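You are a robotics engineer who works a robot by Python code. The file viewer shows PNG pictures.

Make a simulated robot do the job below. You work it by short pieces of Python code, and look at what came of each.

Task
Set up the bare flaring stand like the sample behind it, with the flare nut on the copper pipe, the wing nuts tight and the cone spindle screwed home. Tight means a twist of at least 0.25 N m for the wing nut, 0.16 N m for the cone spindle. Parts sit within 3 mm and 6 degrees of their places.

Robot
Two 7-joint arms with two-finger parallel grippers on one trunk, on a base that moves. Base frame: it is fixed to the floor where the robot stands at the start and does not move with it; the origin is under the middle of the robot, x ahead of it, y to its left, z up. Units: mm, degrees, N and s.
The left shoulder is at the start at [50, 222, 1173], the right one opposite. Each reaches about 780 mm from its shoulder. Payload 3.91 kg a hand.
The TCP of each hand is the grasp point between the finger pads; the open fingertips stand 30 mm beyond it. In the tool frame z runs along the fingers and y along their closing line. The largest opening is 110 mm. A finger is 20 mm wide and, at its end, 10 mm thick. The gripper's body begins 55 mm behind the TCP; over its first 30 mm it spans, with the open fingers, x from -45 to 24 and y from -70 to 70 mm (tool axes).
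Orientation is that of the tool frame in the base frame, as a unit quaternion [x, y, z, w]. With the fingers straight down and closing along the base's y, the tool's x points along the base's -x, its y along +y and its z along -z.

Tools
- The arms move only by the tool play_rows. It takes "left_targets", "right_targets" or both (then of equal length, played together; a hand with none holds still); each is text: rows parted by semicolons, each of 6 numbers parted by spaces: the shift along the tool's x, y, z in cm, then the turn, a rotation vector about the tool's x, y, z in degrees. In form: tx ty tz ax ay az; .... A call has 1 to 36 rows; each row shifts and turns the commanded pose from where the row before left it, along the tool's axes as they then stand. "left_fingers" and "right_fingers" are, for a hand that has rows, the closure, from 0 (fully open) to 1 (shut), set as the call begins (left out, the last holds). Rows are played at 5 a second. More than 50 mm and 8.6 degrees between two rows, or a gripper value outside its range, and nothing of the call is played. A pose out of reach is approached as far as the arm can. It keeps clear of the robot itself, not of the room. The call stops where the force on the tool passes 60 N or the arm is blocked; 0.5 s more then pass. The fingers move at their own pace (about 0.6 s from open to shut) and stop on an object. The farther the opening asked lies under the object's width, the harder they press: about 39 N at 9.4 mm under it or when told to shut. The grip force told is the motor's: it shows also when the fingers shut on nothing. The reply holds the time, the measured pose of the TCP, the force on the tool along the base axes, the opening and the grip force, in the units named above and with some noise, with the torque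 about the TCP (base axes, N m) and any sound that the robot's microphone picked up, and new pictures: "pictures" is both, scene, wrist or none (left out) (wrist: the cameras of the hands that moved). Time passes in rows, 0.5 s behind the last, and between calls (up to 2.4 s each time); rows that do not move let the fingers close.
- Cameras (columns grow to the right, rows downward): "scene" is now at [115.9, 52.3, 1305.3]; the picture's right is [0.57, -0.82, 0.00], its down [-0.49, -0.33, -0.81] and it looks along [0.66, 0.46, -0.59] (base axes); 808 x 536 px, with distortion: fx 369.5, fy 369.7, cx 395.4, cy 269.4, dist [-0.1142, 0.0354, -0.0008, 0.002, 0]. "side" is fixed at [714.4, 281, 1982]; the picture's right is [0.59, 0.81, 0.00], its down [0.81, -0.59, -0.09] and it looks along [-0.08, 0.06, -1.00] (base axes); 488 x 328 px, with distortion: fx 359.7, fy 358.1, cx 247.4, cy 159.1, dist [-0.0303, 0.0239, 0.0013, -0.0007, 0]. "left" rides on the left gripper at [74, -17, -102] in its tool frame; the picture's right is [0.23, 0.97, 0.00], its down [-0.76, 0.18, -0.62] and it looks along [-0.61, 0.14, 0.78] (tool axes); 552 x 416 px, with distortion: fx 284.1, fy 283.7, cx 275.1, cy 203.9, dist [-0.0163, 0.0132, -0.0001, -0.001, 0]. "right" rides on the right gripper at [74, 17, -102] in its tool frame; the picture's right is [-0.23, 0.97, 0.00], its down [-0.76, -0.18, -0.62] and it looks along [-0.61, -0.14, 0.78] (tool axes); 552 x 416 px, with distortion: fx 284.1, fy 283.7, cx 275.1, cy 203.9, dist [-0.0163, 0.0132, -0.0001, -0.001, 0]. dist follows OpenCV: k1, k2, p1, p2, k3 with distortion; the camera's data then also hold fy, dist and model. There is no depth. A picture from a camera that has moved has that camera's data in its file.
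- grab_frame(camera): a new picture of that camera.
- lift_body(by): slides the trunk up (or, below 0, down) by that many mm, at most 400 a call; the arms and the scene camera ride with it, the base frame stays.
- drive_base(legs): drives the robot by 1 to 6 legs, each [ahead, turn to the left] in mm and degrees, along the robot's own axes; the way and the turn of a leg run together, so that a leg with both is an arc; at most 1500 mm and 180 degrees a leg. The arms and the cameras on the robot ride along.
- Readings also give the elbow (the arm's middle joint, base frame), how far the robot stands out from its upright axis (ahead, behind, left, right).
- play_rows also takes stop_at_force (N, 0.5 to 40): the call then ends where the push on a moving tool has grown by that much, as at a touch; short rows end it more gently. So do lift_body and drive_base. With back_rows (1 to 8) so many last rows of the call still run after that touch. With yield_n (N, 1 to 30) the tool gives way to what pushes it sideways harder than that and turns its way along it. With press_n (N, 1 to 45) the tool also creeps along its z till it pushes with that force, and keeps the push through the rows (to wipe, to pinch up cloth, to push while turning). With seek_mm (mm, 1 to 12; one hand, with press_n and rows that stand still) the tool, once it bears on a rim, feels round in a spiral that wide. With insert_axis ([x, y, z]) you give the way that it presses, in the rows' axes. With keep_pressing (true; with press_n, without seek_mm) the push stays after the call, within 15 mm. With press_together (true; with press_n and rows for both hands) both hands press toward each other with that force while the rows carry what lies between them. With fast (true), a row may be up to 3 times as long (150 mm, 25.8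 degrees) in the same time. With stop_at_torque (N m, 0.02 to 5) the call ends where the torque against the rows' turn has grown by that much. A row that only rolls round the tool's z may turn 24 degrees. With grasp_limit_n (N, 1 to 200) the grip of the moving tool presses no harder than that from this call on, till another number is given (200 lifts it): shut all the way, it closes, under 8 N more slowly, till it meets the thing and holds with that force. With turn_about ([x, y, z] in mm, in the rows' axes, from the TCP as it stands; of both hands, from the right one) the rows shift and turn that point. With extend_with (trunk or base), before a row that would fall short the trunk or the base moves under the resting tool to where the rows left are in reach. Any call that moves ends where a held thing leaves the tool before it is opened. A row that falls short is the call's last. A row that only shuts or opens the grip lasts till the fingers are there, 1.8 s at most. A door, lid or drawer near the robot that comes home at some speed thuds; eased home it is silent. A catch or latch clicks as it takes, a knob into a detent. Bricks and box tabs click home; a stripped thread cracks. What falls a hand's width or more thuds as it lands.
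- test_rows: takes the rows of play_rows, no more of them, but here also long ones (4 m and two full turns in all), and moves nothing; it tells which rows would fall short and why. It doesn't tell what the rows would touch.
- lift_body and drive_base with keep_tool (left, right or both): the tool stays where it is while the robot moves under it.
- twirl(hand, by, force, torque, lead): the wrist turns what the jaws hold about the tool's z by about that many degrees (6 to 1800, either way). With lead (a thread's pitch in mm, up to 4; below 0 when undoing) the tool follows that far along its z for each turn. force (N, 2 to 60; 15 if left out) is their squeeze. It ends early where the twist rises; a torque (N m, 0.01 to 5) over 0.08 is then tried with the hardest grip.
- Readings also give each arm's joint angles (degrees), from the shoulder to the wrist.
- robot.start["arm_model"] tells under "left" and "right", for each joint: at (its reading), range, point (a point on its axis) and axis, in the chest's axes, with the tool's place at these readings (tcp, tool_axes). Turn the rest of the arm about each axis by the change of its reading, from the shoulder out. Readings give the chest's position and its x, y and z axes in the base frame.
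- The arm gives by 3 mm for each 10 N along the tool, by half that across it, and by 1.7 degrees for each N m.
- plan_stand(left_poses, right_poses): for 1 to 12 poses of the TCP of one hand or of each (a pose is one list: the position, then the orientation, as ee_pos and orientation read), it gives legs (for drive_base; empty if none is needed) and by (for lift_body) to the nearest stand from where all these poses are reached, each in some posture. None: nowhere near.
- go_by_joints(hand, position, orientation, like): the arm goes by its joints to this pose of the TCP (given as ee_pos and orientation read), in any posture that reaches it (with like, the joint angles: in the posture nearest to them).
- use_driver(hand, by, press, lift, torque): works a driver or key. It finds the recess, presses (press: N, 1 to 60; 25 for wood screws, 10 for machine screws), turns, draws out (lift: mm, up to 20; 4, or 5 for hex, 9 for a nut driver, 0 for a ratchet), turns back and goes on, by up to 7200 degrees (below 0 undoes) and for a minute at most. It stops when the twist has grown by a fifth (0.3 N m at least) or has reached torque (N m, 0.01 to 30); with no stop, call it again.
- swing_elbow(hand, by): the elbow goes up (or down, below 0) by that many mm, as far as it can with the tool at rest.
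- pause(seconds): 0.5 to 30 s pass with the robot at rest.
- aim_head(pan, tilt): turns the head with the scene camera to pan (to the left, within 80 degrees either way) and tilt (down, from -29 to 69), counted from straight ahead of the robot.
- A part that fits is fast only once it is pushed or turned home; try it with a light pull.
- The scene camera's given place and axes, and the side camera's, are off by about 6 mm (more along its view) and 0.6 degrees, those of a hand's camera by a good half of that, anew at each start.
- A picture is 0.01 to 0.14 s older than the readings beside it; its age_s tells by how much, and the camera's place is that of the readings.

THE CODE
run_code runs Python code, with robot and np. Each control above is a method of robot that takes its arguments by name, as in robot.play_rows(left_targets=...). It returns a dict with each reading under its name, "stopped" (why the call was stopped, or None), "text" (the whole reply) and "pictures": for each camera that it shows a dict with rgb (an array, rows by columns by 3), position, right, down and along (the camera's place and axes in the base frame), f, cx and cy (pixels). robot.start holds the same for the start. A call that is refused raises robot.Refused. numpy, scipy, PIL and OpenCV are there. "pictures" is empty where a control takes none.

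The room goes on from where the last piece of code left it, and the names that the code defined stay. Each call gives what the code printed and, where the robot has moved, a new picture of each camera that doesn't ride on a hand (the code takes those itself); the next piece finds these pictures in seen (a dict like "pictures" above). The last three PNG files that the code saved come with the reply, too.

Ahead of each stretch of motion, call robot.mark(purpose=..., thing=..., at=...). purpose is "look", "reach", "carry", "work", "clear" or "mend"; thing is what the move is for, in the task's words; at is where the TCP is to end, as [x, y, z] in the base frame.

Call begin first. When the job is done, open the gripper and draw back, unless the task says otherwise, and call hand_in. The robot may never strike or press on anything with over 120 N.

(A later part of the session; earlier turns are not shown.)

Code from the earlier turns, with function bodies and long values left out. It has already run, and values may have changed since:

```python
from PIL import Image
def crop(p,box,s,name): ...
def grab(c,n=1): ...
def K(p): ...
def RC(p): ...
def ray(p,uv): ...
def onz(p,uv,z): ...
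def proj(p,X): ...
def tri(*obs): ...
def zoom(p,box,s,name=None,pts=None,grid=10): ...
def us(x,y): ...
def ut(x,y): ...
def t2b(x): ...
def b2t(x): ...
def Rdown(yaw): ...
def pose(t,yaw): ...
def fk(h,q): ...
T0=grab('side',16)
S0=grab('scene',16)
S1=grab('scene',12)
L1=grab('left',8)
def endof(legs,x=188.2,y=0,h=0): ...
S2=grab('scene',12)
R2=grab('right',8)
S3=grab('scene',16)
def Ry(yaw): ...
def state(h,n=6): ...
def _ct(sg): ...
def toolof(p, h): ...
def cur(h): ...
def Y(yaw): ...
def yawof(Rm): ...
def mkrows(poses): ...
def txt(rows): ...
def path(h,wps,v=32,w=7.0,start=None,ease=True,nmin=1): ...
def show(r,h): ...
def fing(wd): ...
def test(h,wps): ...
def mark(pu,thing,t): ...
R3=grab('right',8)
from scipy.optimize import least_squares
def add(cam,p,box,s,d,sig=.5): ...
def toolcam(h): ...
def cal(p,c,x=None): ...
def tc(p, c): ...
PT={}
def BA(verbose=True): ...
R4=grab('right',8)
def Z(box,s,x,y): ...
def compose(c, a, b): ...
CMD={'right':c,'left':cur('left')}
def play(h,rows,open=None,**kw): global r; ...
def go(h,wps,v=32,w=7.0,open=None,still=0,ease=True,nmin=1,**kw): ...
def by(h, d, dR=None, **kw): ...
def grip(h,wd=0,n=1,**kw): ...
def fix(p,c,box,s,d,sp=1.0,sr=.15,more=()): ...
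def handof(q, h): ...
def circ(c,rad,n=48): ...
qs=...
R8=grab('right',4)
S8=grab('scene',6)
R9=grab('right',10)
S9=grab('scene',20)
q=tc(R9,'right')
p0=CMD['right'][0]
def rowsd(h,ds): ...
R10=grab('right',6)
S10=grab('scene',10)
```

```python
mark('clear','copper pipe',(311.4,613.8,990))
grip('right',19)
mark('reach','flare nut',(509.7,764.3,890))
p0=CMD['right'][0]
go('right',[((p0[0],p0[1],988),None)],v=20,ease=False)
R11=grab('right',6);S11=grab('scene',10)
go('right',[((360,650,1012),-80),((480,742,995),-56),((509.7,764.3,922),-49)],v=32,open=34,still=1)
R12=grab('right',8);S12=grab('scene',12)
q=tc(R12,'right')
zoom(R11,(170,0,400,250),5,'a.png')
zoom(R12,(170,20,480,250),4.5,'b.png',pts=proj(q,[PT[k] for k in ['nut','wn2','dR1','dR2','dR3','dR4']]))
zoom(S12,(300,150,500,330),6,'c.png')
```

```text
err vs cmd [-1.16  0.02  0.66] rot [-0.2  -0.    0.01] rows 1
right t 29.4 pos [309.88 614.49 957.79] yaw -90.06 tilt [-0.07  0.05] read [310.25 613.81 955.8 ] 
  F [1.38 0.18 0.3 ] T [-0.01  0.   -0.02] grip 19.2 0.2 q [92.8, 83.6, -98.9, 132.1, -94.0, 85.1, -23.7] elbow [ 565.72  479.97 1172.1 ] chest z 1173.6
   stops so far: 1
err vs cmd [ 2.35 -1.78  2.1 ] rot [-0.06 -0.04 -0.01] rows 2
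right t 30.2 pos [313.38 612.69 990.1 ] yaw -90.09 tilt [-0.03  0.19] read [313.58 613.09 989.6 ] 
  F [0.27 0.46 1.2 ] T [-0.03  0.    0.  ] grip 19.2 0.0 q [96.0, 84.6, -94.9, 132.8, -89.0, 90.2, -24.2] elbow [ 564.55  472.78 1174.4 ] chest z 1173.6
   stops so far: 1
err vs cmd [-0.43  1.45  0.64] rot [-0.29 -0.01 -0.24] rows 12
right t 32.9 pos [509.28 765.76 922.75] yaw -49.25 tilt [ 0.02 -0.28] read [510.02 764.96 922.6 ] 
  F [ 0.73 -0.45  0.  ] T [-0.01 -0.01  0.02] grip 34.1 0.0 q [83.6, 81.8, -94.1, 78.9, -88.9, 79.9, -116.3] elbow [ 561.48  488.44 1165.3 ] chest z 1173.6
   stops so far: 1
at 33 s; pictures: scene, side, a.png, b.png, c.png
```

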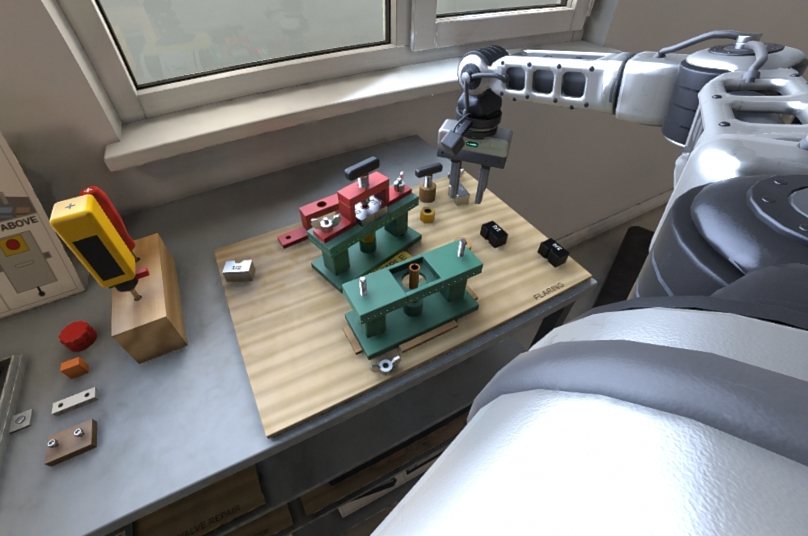

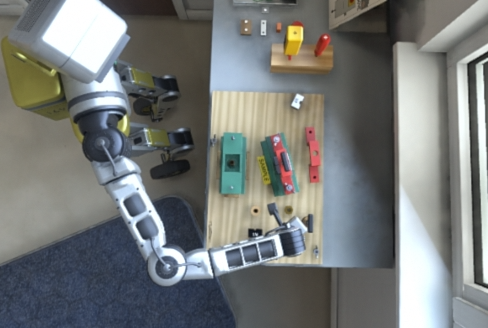

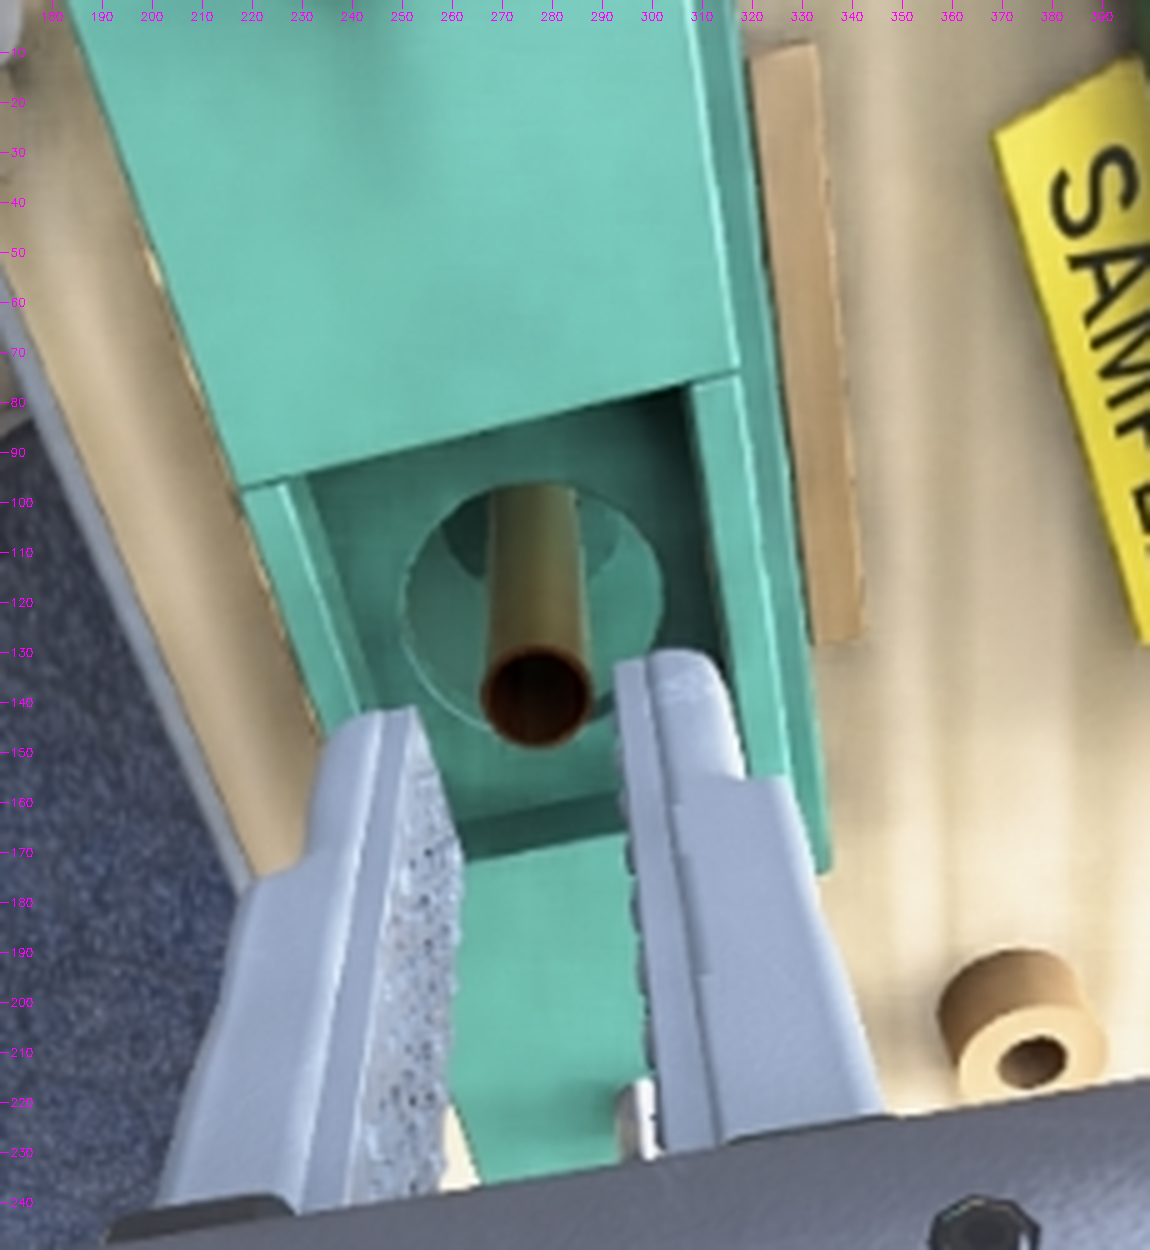

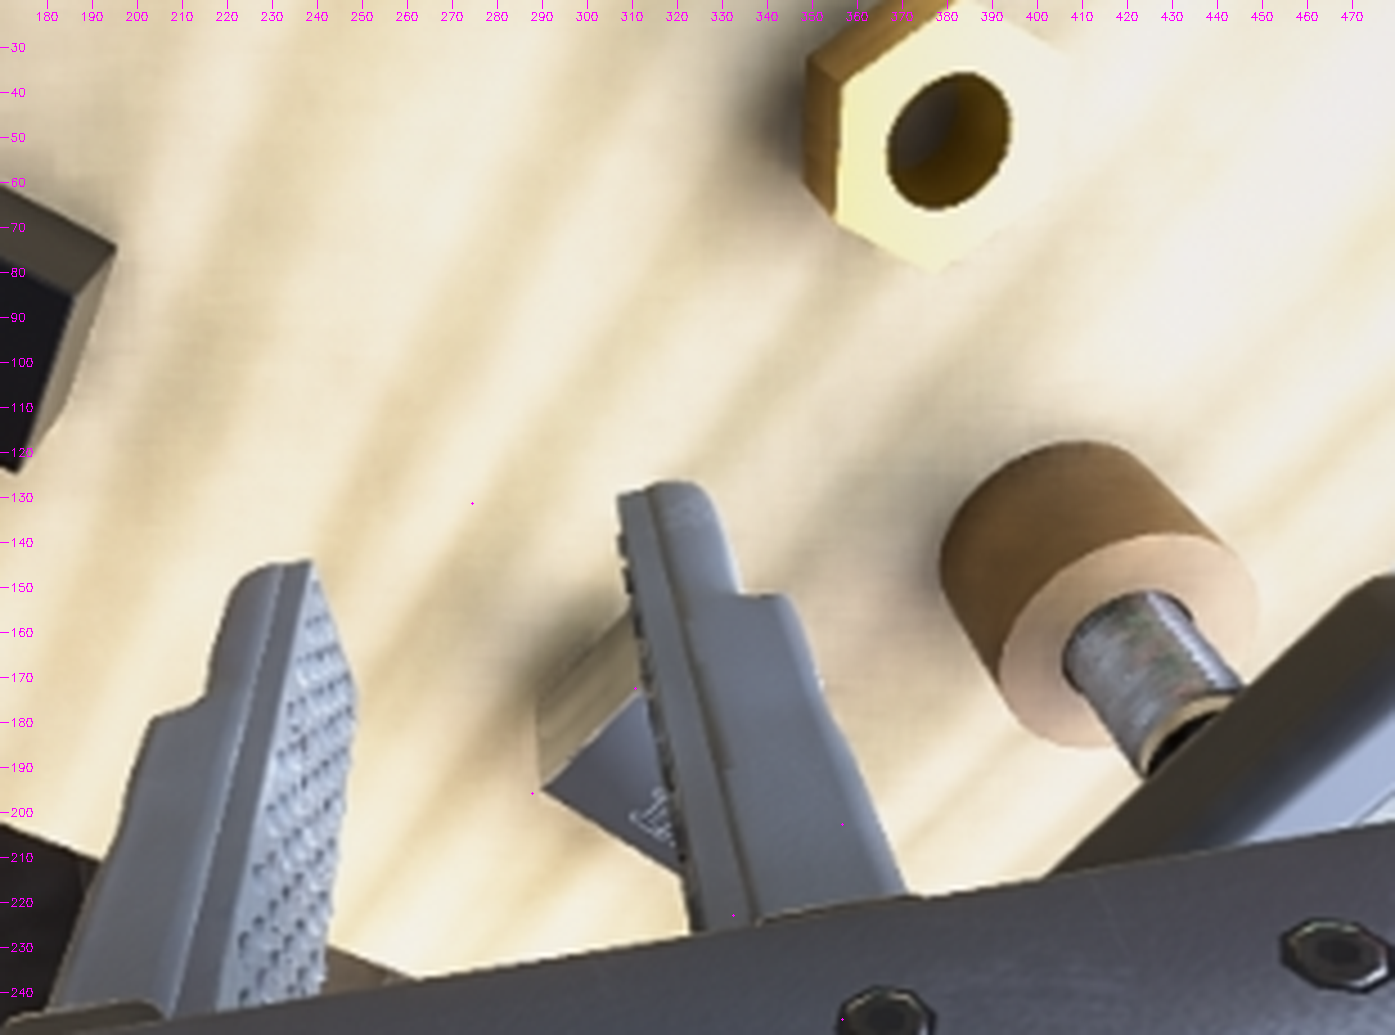

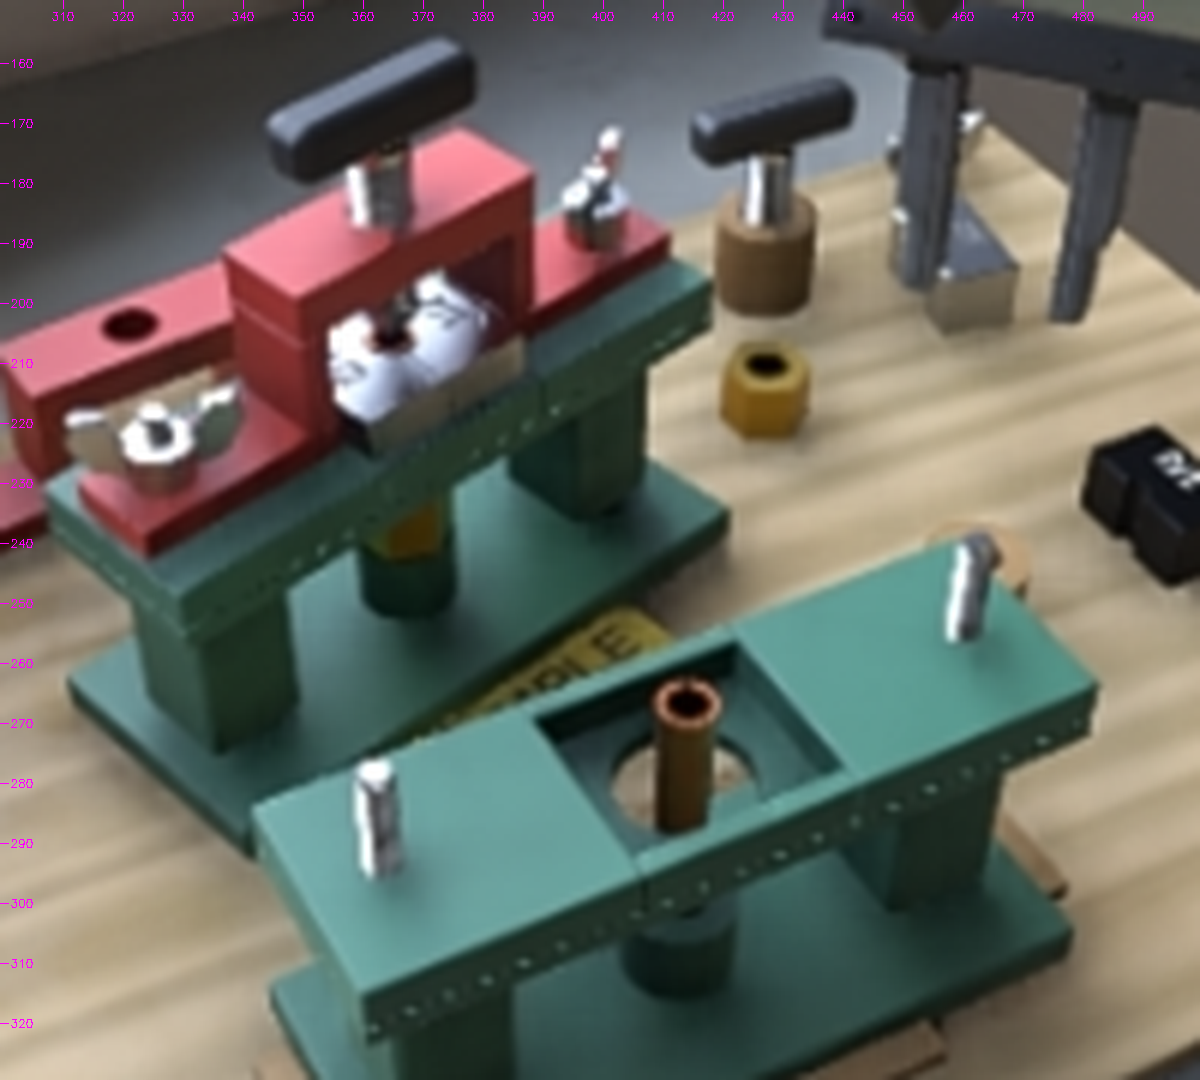

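```python
R12=grab('right',8);S12=grab('scene',12);T2=grab('side',8)
q=tc(R12,'right')
Image.fromarray(np.hstack([zoom(S10,(400,150,580,290),4),zoom(S11,(400,150,580,290),4)])).save('a.png')
zoom(R12,(300,0,460,110),8,'b.png')
Image.fromarray(np.vstack([zoom(S3,(200,150,600,390),2.5),zoom(S12,(200,150,600,390),2.5)])).save('c.png')
print(tri((q,Z((170,20),4.5,949,141)),(qs,Z((300,150),6,766,364))))
print('pipe top',tri((fix(R11,'right',(170,0),5,dict(PNL=(280,481),PFL=(691,385))),Z((170,0),5,536,697)),(qs,Z((300,150),6,687,703))))
```

```text
(array([446.05, 790.47, 869.31]), [0.36649586425291614, 0.3664958642530224])
fix right [ 0.22 -1.26  1.04  0.05  0.02  0.01] rms 0.25
pipe top (array([310.85, 614.1 , 946.69]), [0.04219486546940419, 0.04219486546932536])
at 33 s; pictures: a.png, b.png, c.png
```

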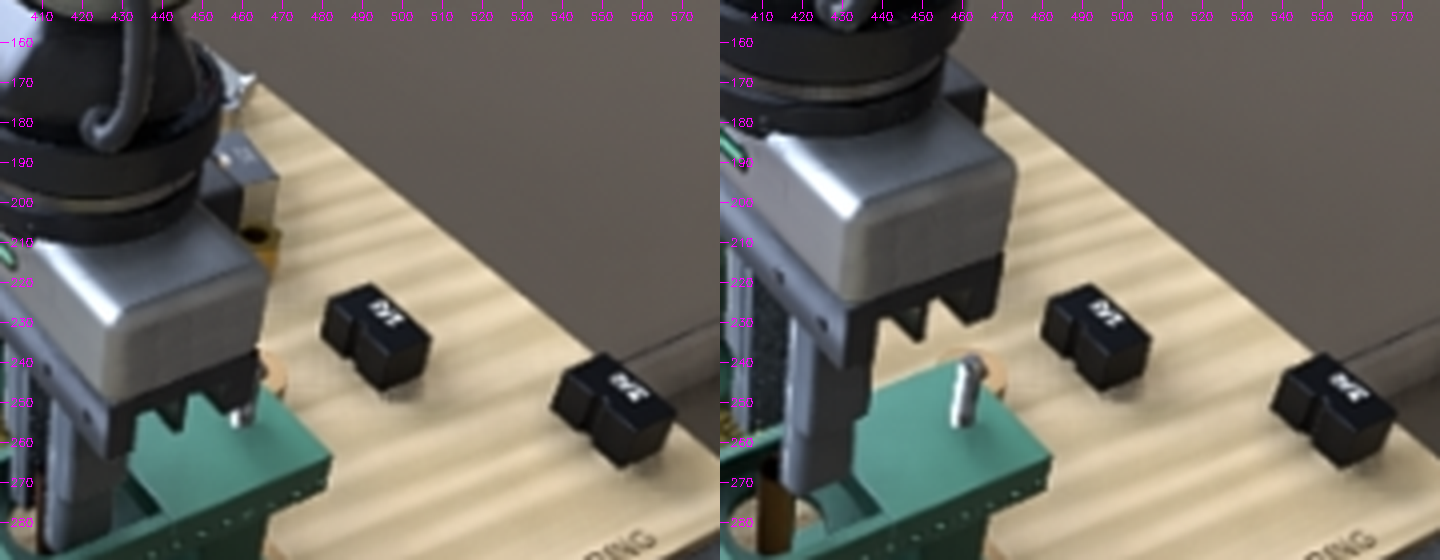

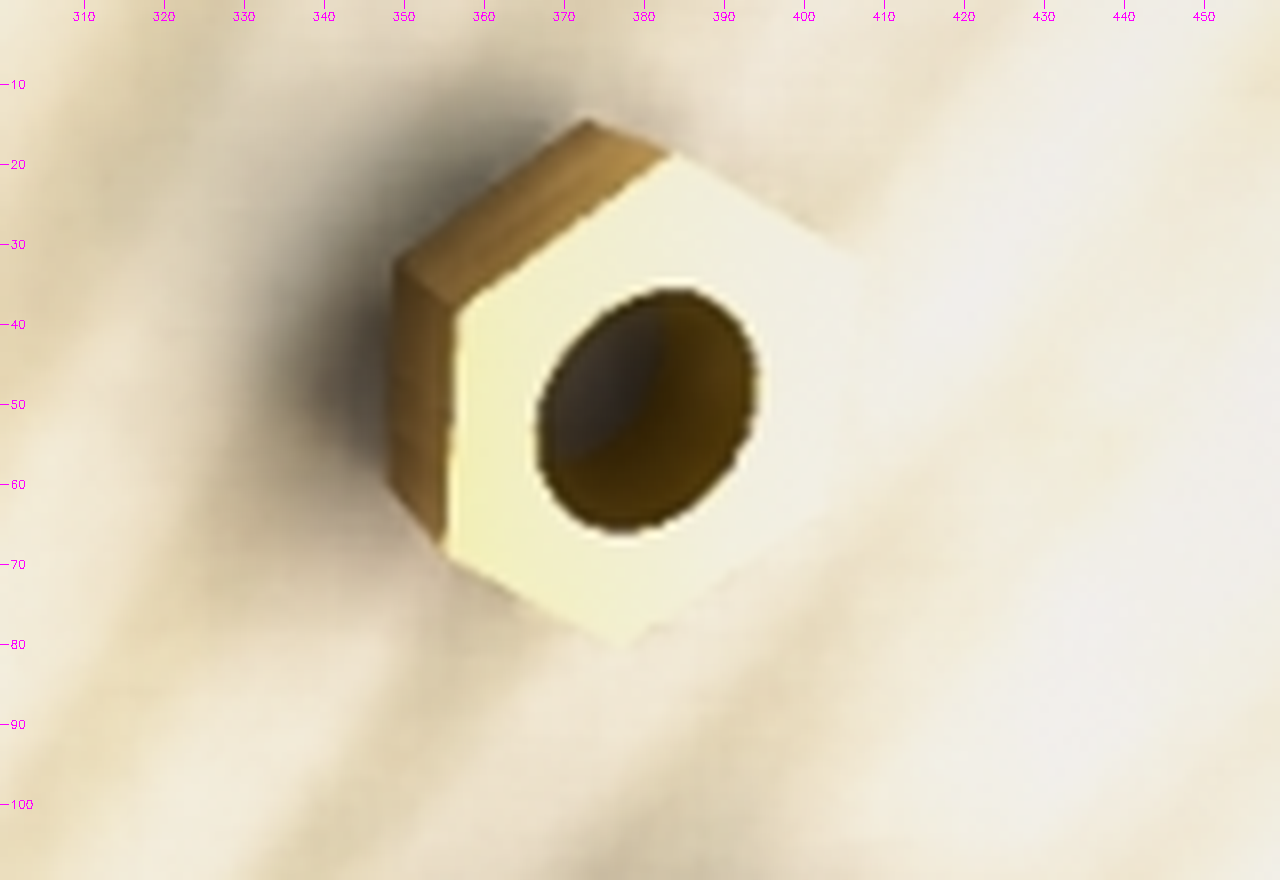

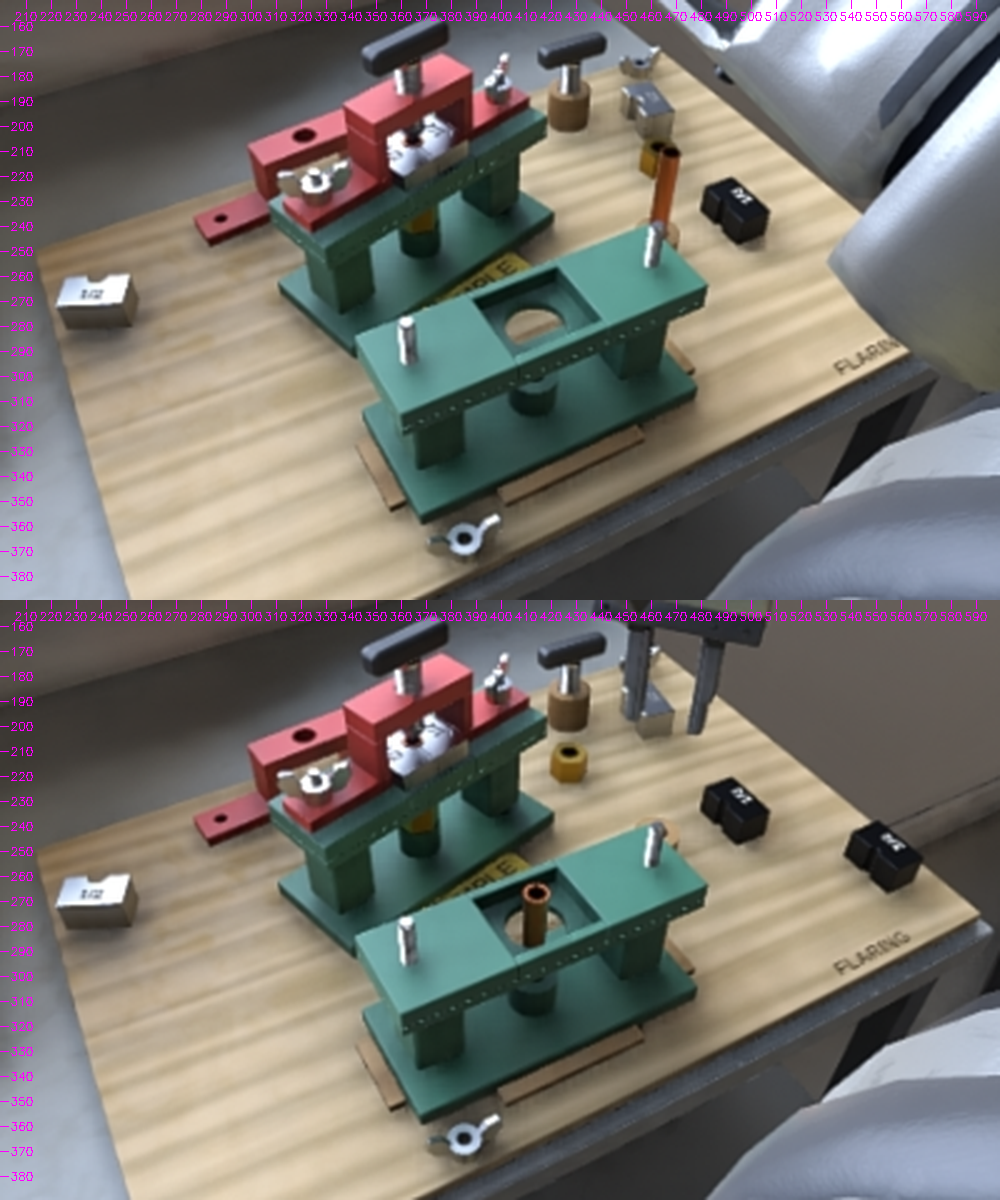

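```python
nutc=onz(q,Z((300,0),8,648,412),868.7)
hx=np.array([onz(q,Z((300,0),8,*a),868.7) for a in [(678,150),(457,310),(445,553),(622,648)]]);d=hx-nutc
print(nutc,np.linalg.norm(d,axis=1),np.degrees(np.arctan2(d[:,1],d[:,0]))%60)
s0,s1,s2,s3,l1,r2,r3,r4,t0_=[tc(*a) for a in [(S0,'scene'),(S1,'scene'),(S2,'scene'),(S3,'scene'),(L1,'left'),(R2,'right'),(R3,'right'),(R4,'right'),(T0,'side')]]
Z2=lambda x,y:Z((540,165),5,x,y);Z3=lambda x,y:Z((260,90),5,x,y);Z1=lambda x,y:Z((0,100),3.5,x,y);ZL=lambda x,y:Z((130,0),5,x,y);Z0=lambda x,y:Z((335,165),7,x,y)
print('bridge NL',tri((s2,Z2(592,222)),(s3,Z3(450,549)),(s1,Z1(296,316)),(l1,ZL(803,1068)),(s0,Z0(471,235))))
print('bridge FL',tri((s2,Z2(551,146)),(s3,Z3(387,511)),(s1,Z1(240,292)),(l1,ZL(886,1115)),(s0,Z0(415,203))))
print('bridge NR',tri((s2,Z2(886,232)),(s3,Z3(646,443)),(s1,Z1(441,196)),(s0,Z0(688,167))))
print('sample stud L',tri((s2,Z2(398,240)),(s3,Z3(330,645)),(s1,Z1(233,400)),(l1,ZL(921,929)),(s0,Z0(346,316))))
print('sample pipe',tri((s2,Z2(631,298)),(s3,Z3(526,581)),(s1,Z1(398,318)),(s0,Z0(552,305))))
print('sample T',tri((s2,Z2(787,98)),(s3,Z3(510,391)),(s1,Z1(296,183)),(t0_,ut(570,490))))
print('spindle T',tri((s2,Z2(1117,305)),(s3,Z3(845,400)),(s1,Z1(665,128)),(t0_,ut(723,860))))
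print('spindle holder top',tri((s2,Z2(1029,384)),(s3,Z3(839,478)),(s1,Z1(692,183)),(r4,Z((330,0),6,1003,572)),(q,Z((170,20),4.5,1128,647))))
print('wing tip',tri((s2,Z2(962,236)),(s3,Z3(710,412)),(s1,Z1(515,158)),(s0,Z0(763,168)),(r3,(541,123))))
print('sample die NL',tri((s2,Z2(567,361)),(s3,Z3(507,653)),(s0,Z0(522,359))))
print('sample die NR',tri((s2,Z2(751,361)),(s3,Z3(635,583)),(s0,Z0(663,313)),(s1,Z1(481,292))))
print('sample foot NL',tri((s2,Z2(325,337)),(s3,Z3(322,747)),(s1,Z1(243,471)),(l1,ZL(916,817)),(s0,Z0(322,412))))
```

```text
[445.84 791.09 868.7 ] [13.86 14.07 13.96 14.15] [33.68 34.58 34.01 33.9 ]
bridge NL (array([279.64, 741.64, 979.74]), [0.653413297093826, 1.0384748263248063, 2.2519975706963145, 0.8299807293211486, 1.6387443042381609])
bridge FL (array([270.32, 762.75, 983.99]), [0.5345462258450782, 0.3614962514943826, 0.8307996407927487, 0.3317371118521172, 1.2550989081757085])
bridge NR (array([351.64, 758.35, 983.71]), [0.1565129359228309, 0.5415145458320696, 1.098632181743016, 1.231143993855917])
sample stud L (array([241.47, 739.22, 962.65]), [1.7478841188893248, 0.2733702802653172, 2.003380988283842, 1.813869010332084, 0.6400779352034999])
sample pipe (array([311.27, 761.36, 944.95]), [0.21042149409021654, 0.4125643673197014, 0.46961754517413506, 0.17894151904639524])
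sample T (array([ 310.28,  760.11, 1012.49]), [0.7815613570136855, 0.6906185051671694, 0.21493943498492357, 0.1544691529031586])
spindle T (array([483.1 , 848.76, 912.23]), [0.8610632833221403, 0.3987639225524488, 0.3820782332171745, 0.2723516919433109])
spindle holder top (array([482.99, 848.95, 877.45]), [0.8096637452605326, 0.5115462471220195, 0.9018660488090101, 0.19562050978464876, 1.4632485227860708])
wing tip (array([392.47, 792.59, 963.72]), [0.6542592467660374, 0.3263993735260551, 1.6095062353901217, 0.864875952717211, 1.334985951418395])
sample die NL (array([291.41, 732.13, 944.94]), [0.6899836328768104, 0.6208874017850982, 0.14209205351196846])
sample die NR (array([342.54, 750.05, 942.13]), [0.4121734521354843, 1.14011612392139, 0.7001164686963255, 0.4649576829523445])
sample foot NL (array([229.13, 721.43, 944.64]), [1.1130787695046866, 0.570539765674876, 1.3565051577004914, 0.4568880610974839, 0.47561671235613445])
at 33 s; pictures: none, as the robot has not moved
```

```python
mark('reach','flare nut',(445.8,791.1,890))
go('right',[((445.9,790.6,915),-116)],v=20,w=8,still=1)
R13=grab('right',8);S13=grab('scene',8)
q=tc(R13,'right')
zoom(R13,(0,0,552,260),2.5,'a.png',grid=50)
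zoom(R13,(210,80,350,200),8,'b.png',pts=proj(q,circ(nutc,7)))
```

```text
err vs cmd [0.83 1.19 0.63] rot [-0.13 -0.21  0.2 ] rows 11
right t 35.8 pos [446.73 791.79 915.63] yaw -115.80 tilt [ 0.21 -0.13] read [445.75 790.39 915.9 ] 
  F [-0.56 -0.43 -0.3 ] T [ 0.    0.03 -0.02] grip 34.1 0.0 q [85.7, 73.4, -97.4, 78.9, -89.1, 78.6, -41.3] elbow [ 538.92  523.44 1162.7 ] chest z 1172.9
   stops so far: 1
at 36 s; pictures: scene, side, a.png, b.png
```

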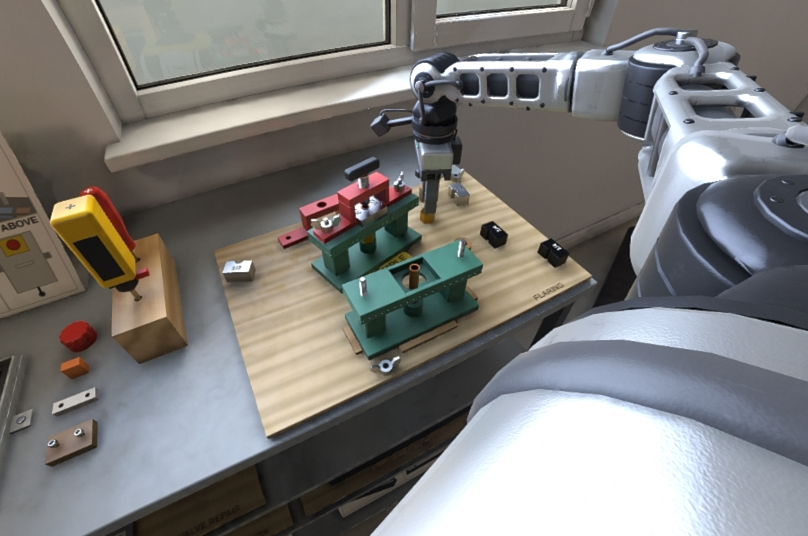

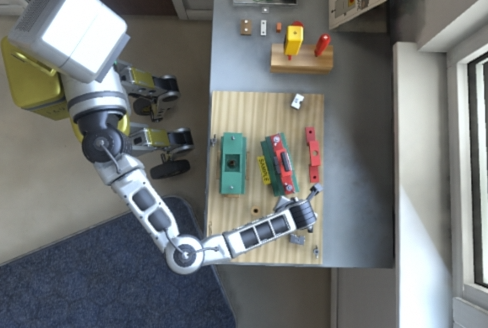

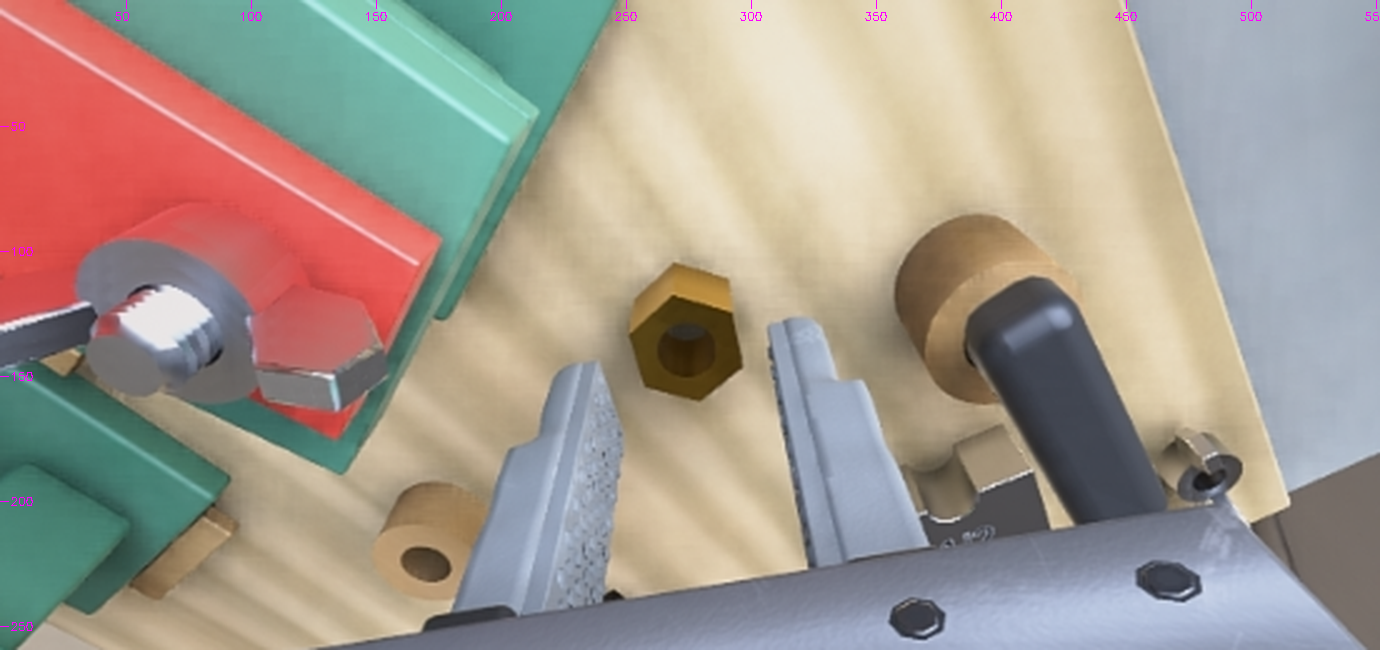

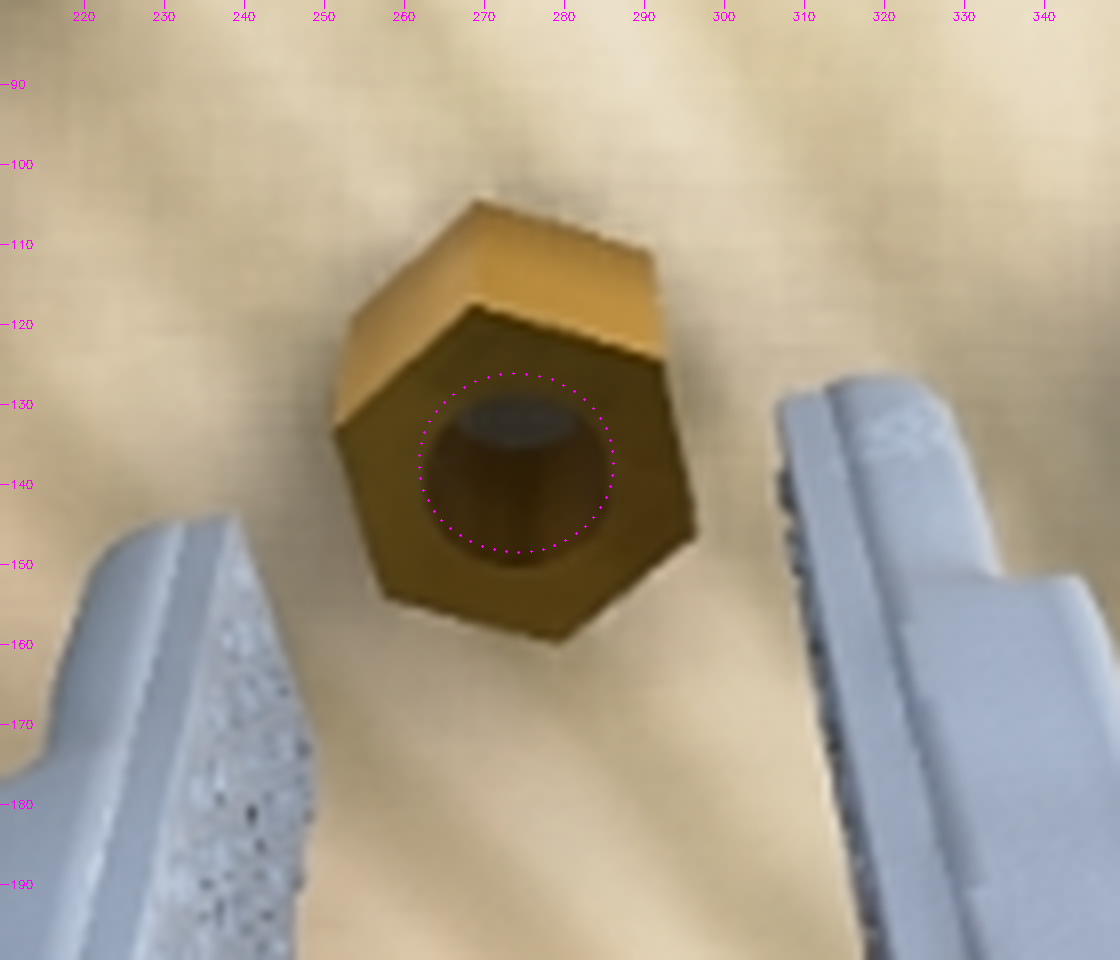

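```python
hp,hR=handof(q,'right')
tp=[(474,303),(665,360),(697,537),(560,645),(383,597),(334,432)];bt=[(478,198),(652,252),None,None,None,(352,316)]
def fhex(x):
    o=[]
    for i in range(6):
        a=np.radians(x[3]+60*i*x_s);P_=np.array([x[0]+13.856*np.cos(a),x[1]+13.856*np.sin(a),x[2]])
        o.append(proj(q,P_)[0]-Z((210,80),8,*tp[i]))
        if bt[i]: o.append(proj(q,P_-[0,0,x[4]])[0]-Z((210,80),8,*bt[i]))
    return np.concatenate(o)
x_s=-1;o=least_squares(fhex,[446,791,868,154,22]);print(o.x,o.cost,hp)
c=onz(q,Z((210,80),8,518,482),867.5);print(c,c-hp)
d=(c+o.x[:3])/2-hp;print(d)
if np.linalg.norm(d[:2])<3:
    by('right',(d[0],d[1],d[2]+21),v=14)
    grip('right',0,n=2)
R14=grab('right',8)
zoom(R14,(210,80,350,200),8,'b.png')
```

```text
[447.25 790.19 868.25 153.85  20.38] 0.1318025473360027 [446.73 791.79 915.63]
[447.4  789.98 867.5 ] [  0.67  -1.81 -48.13]
[  0.59  -1.71 -47.76]
err vs cmd [1.13 0.3  1.4 ] rot [-0.2  -0.16  0.33] rows 4
right t 36.9 pos [447.63 789.19 889.64] yaw -115.67 tilt [ 0.16 -0.2 ] read [445.31 787.52 888.7 ] 
  F [0.8  0.11 0.3 ] T [-0.01  0.    0.02] grip 34.1 0.1 q [85.3, 72.6, -102.3, 78.1, -88.0, 73.5, -41.5] elbow [ 533.85  527.24 1161.9 ] chest z 1172.8
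   stops so far: 1
err vs cmd [1.11 0.43 1.47] rot [-0.21 -0.14  0.34] rows 2
right t 37.9 pos [447.6  789.33 889.72] yaw -115.66 tilt [ 0.14 -0.21] read [445.32 787.66 888.7 ] 
  F [-1.07  0.57 -0.1 ] T [0.01 0.04 0.01] grip 23.3 27.0 q [85.2, 72.6, -102.2, 78.0, -88.0, 73.5, -41.6] elbow [ 533.85  527.24 1161.9 ] chest z 1172.8
   stops so far: 1
at 38 s; pictures: scene, side, b.png
```

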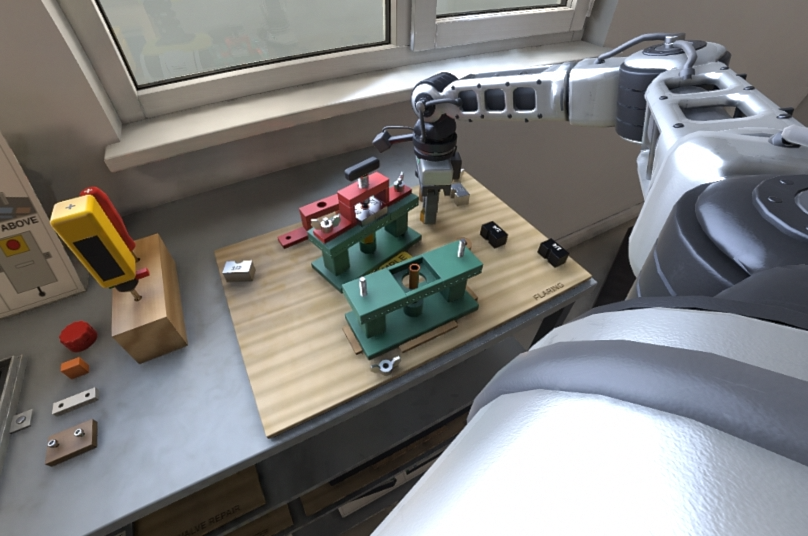

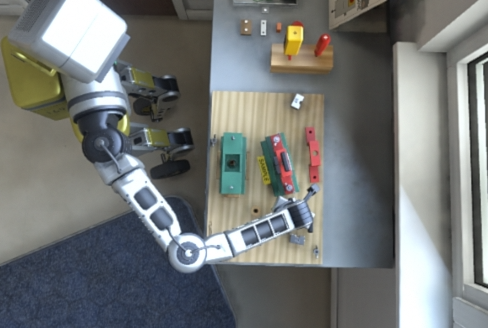

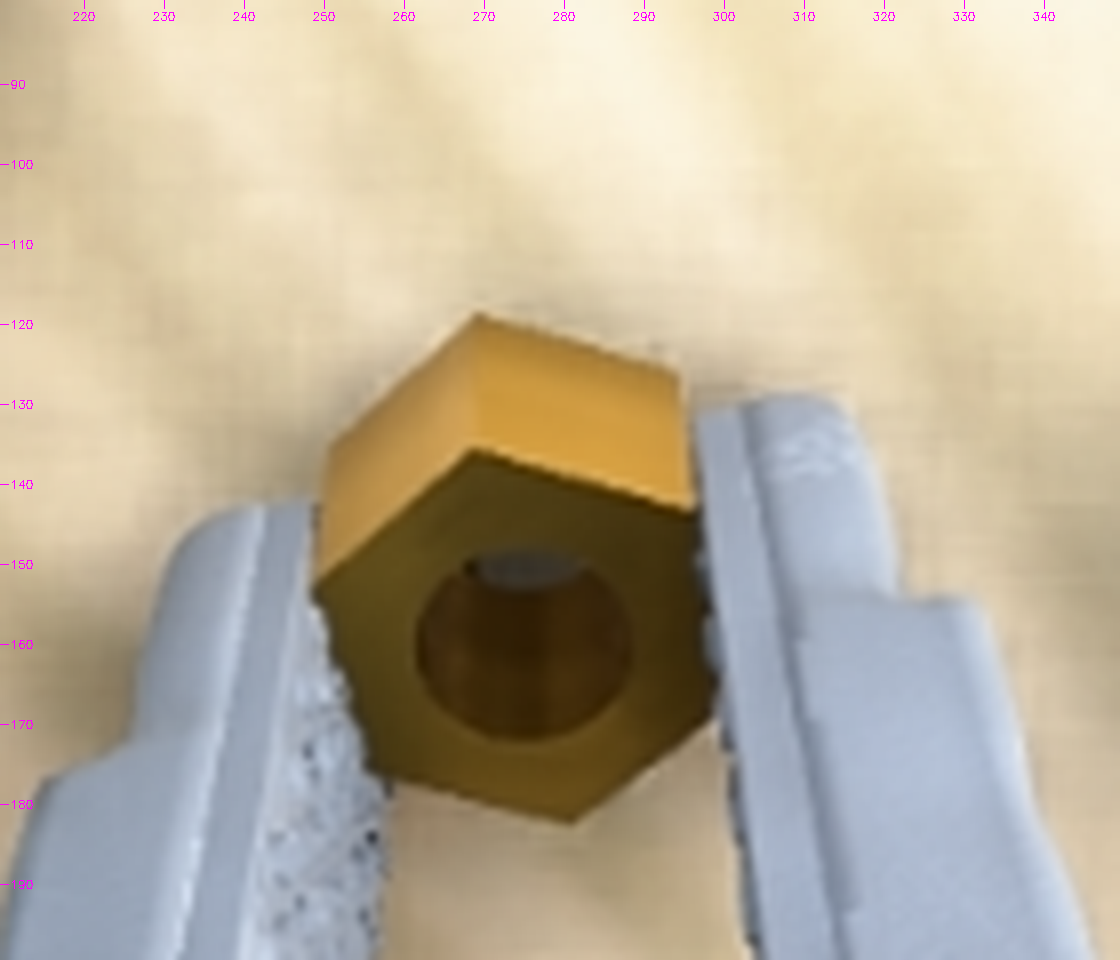

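```python
mark('carry','flare nut',(311,614,954))
p0=CMD['right'][0]
go('right',[((p0[0],p0[1],950),None),((435,735,1012),-132),((335,630,1016),-172),((310.6,613.8,996),-180)],v=32,w=8,still=1)
R15=grab('right',8);S15=grab('scene',12)
q=tc(R15,'right')
zoom(R15,(100,30,460,230),4,'a.png',pts=proj(q,[PT[k] for k in ['SL','SR','TFR','TNR','TFL','TNL','PNL','PFL','PNR','PFR']]))
zoom(R15,(210,70,350,200),8,'b.png')
zoom(S15,(340,200,500,330),7,'c.png')
```

```text
err vs cmd [0.8  0.7  0.88] rot [-0.03 -0.21  0.24] rows 14
right t 41.0 pos [311.4  614.5  996.88] yaw -179.76 tilt [ 0.21 -0.03] read [310.01 614.13 996.1 ] 
  F [-0.4  0.2 -0.3] T [-0.    0.02  0.05] grip 23.3 26.9 q [93.3, 83.5, -90.5, 132.2, -87.9, 92.1, 66.0] elbow [ 565.07  484.26 1175.5 ] chest z 1172.8
   stops so far: 1
at 41 s; pictures: scene, side, a.png, b.png, c.png
```

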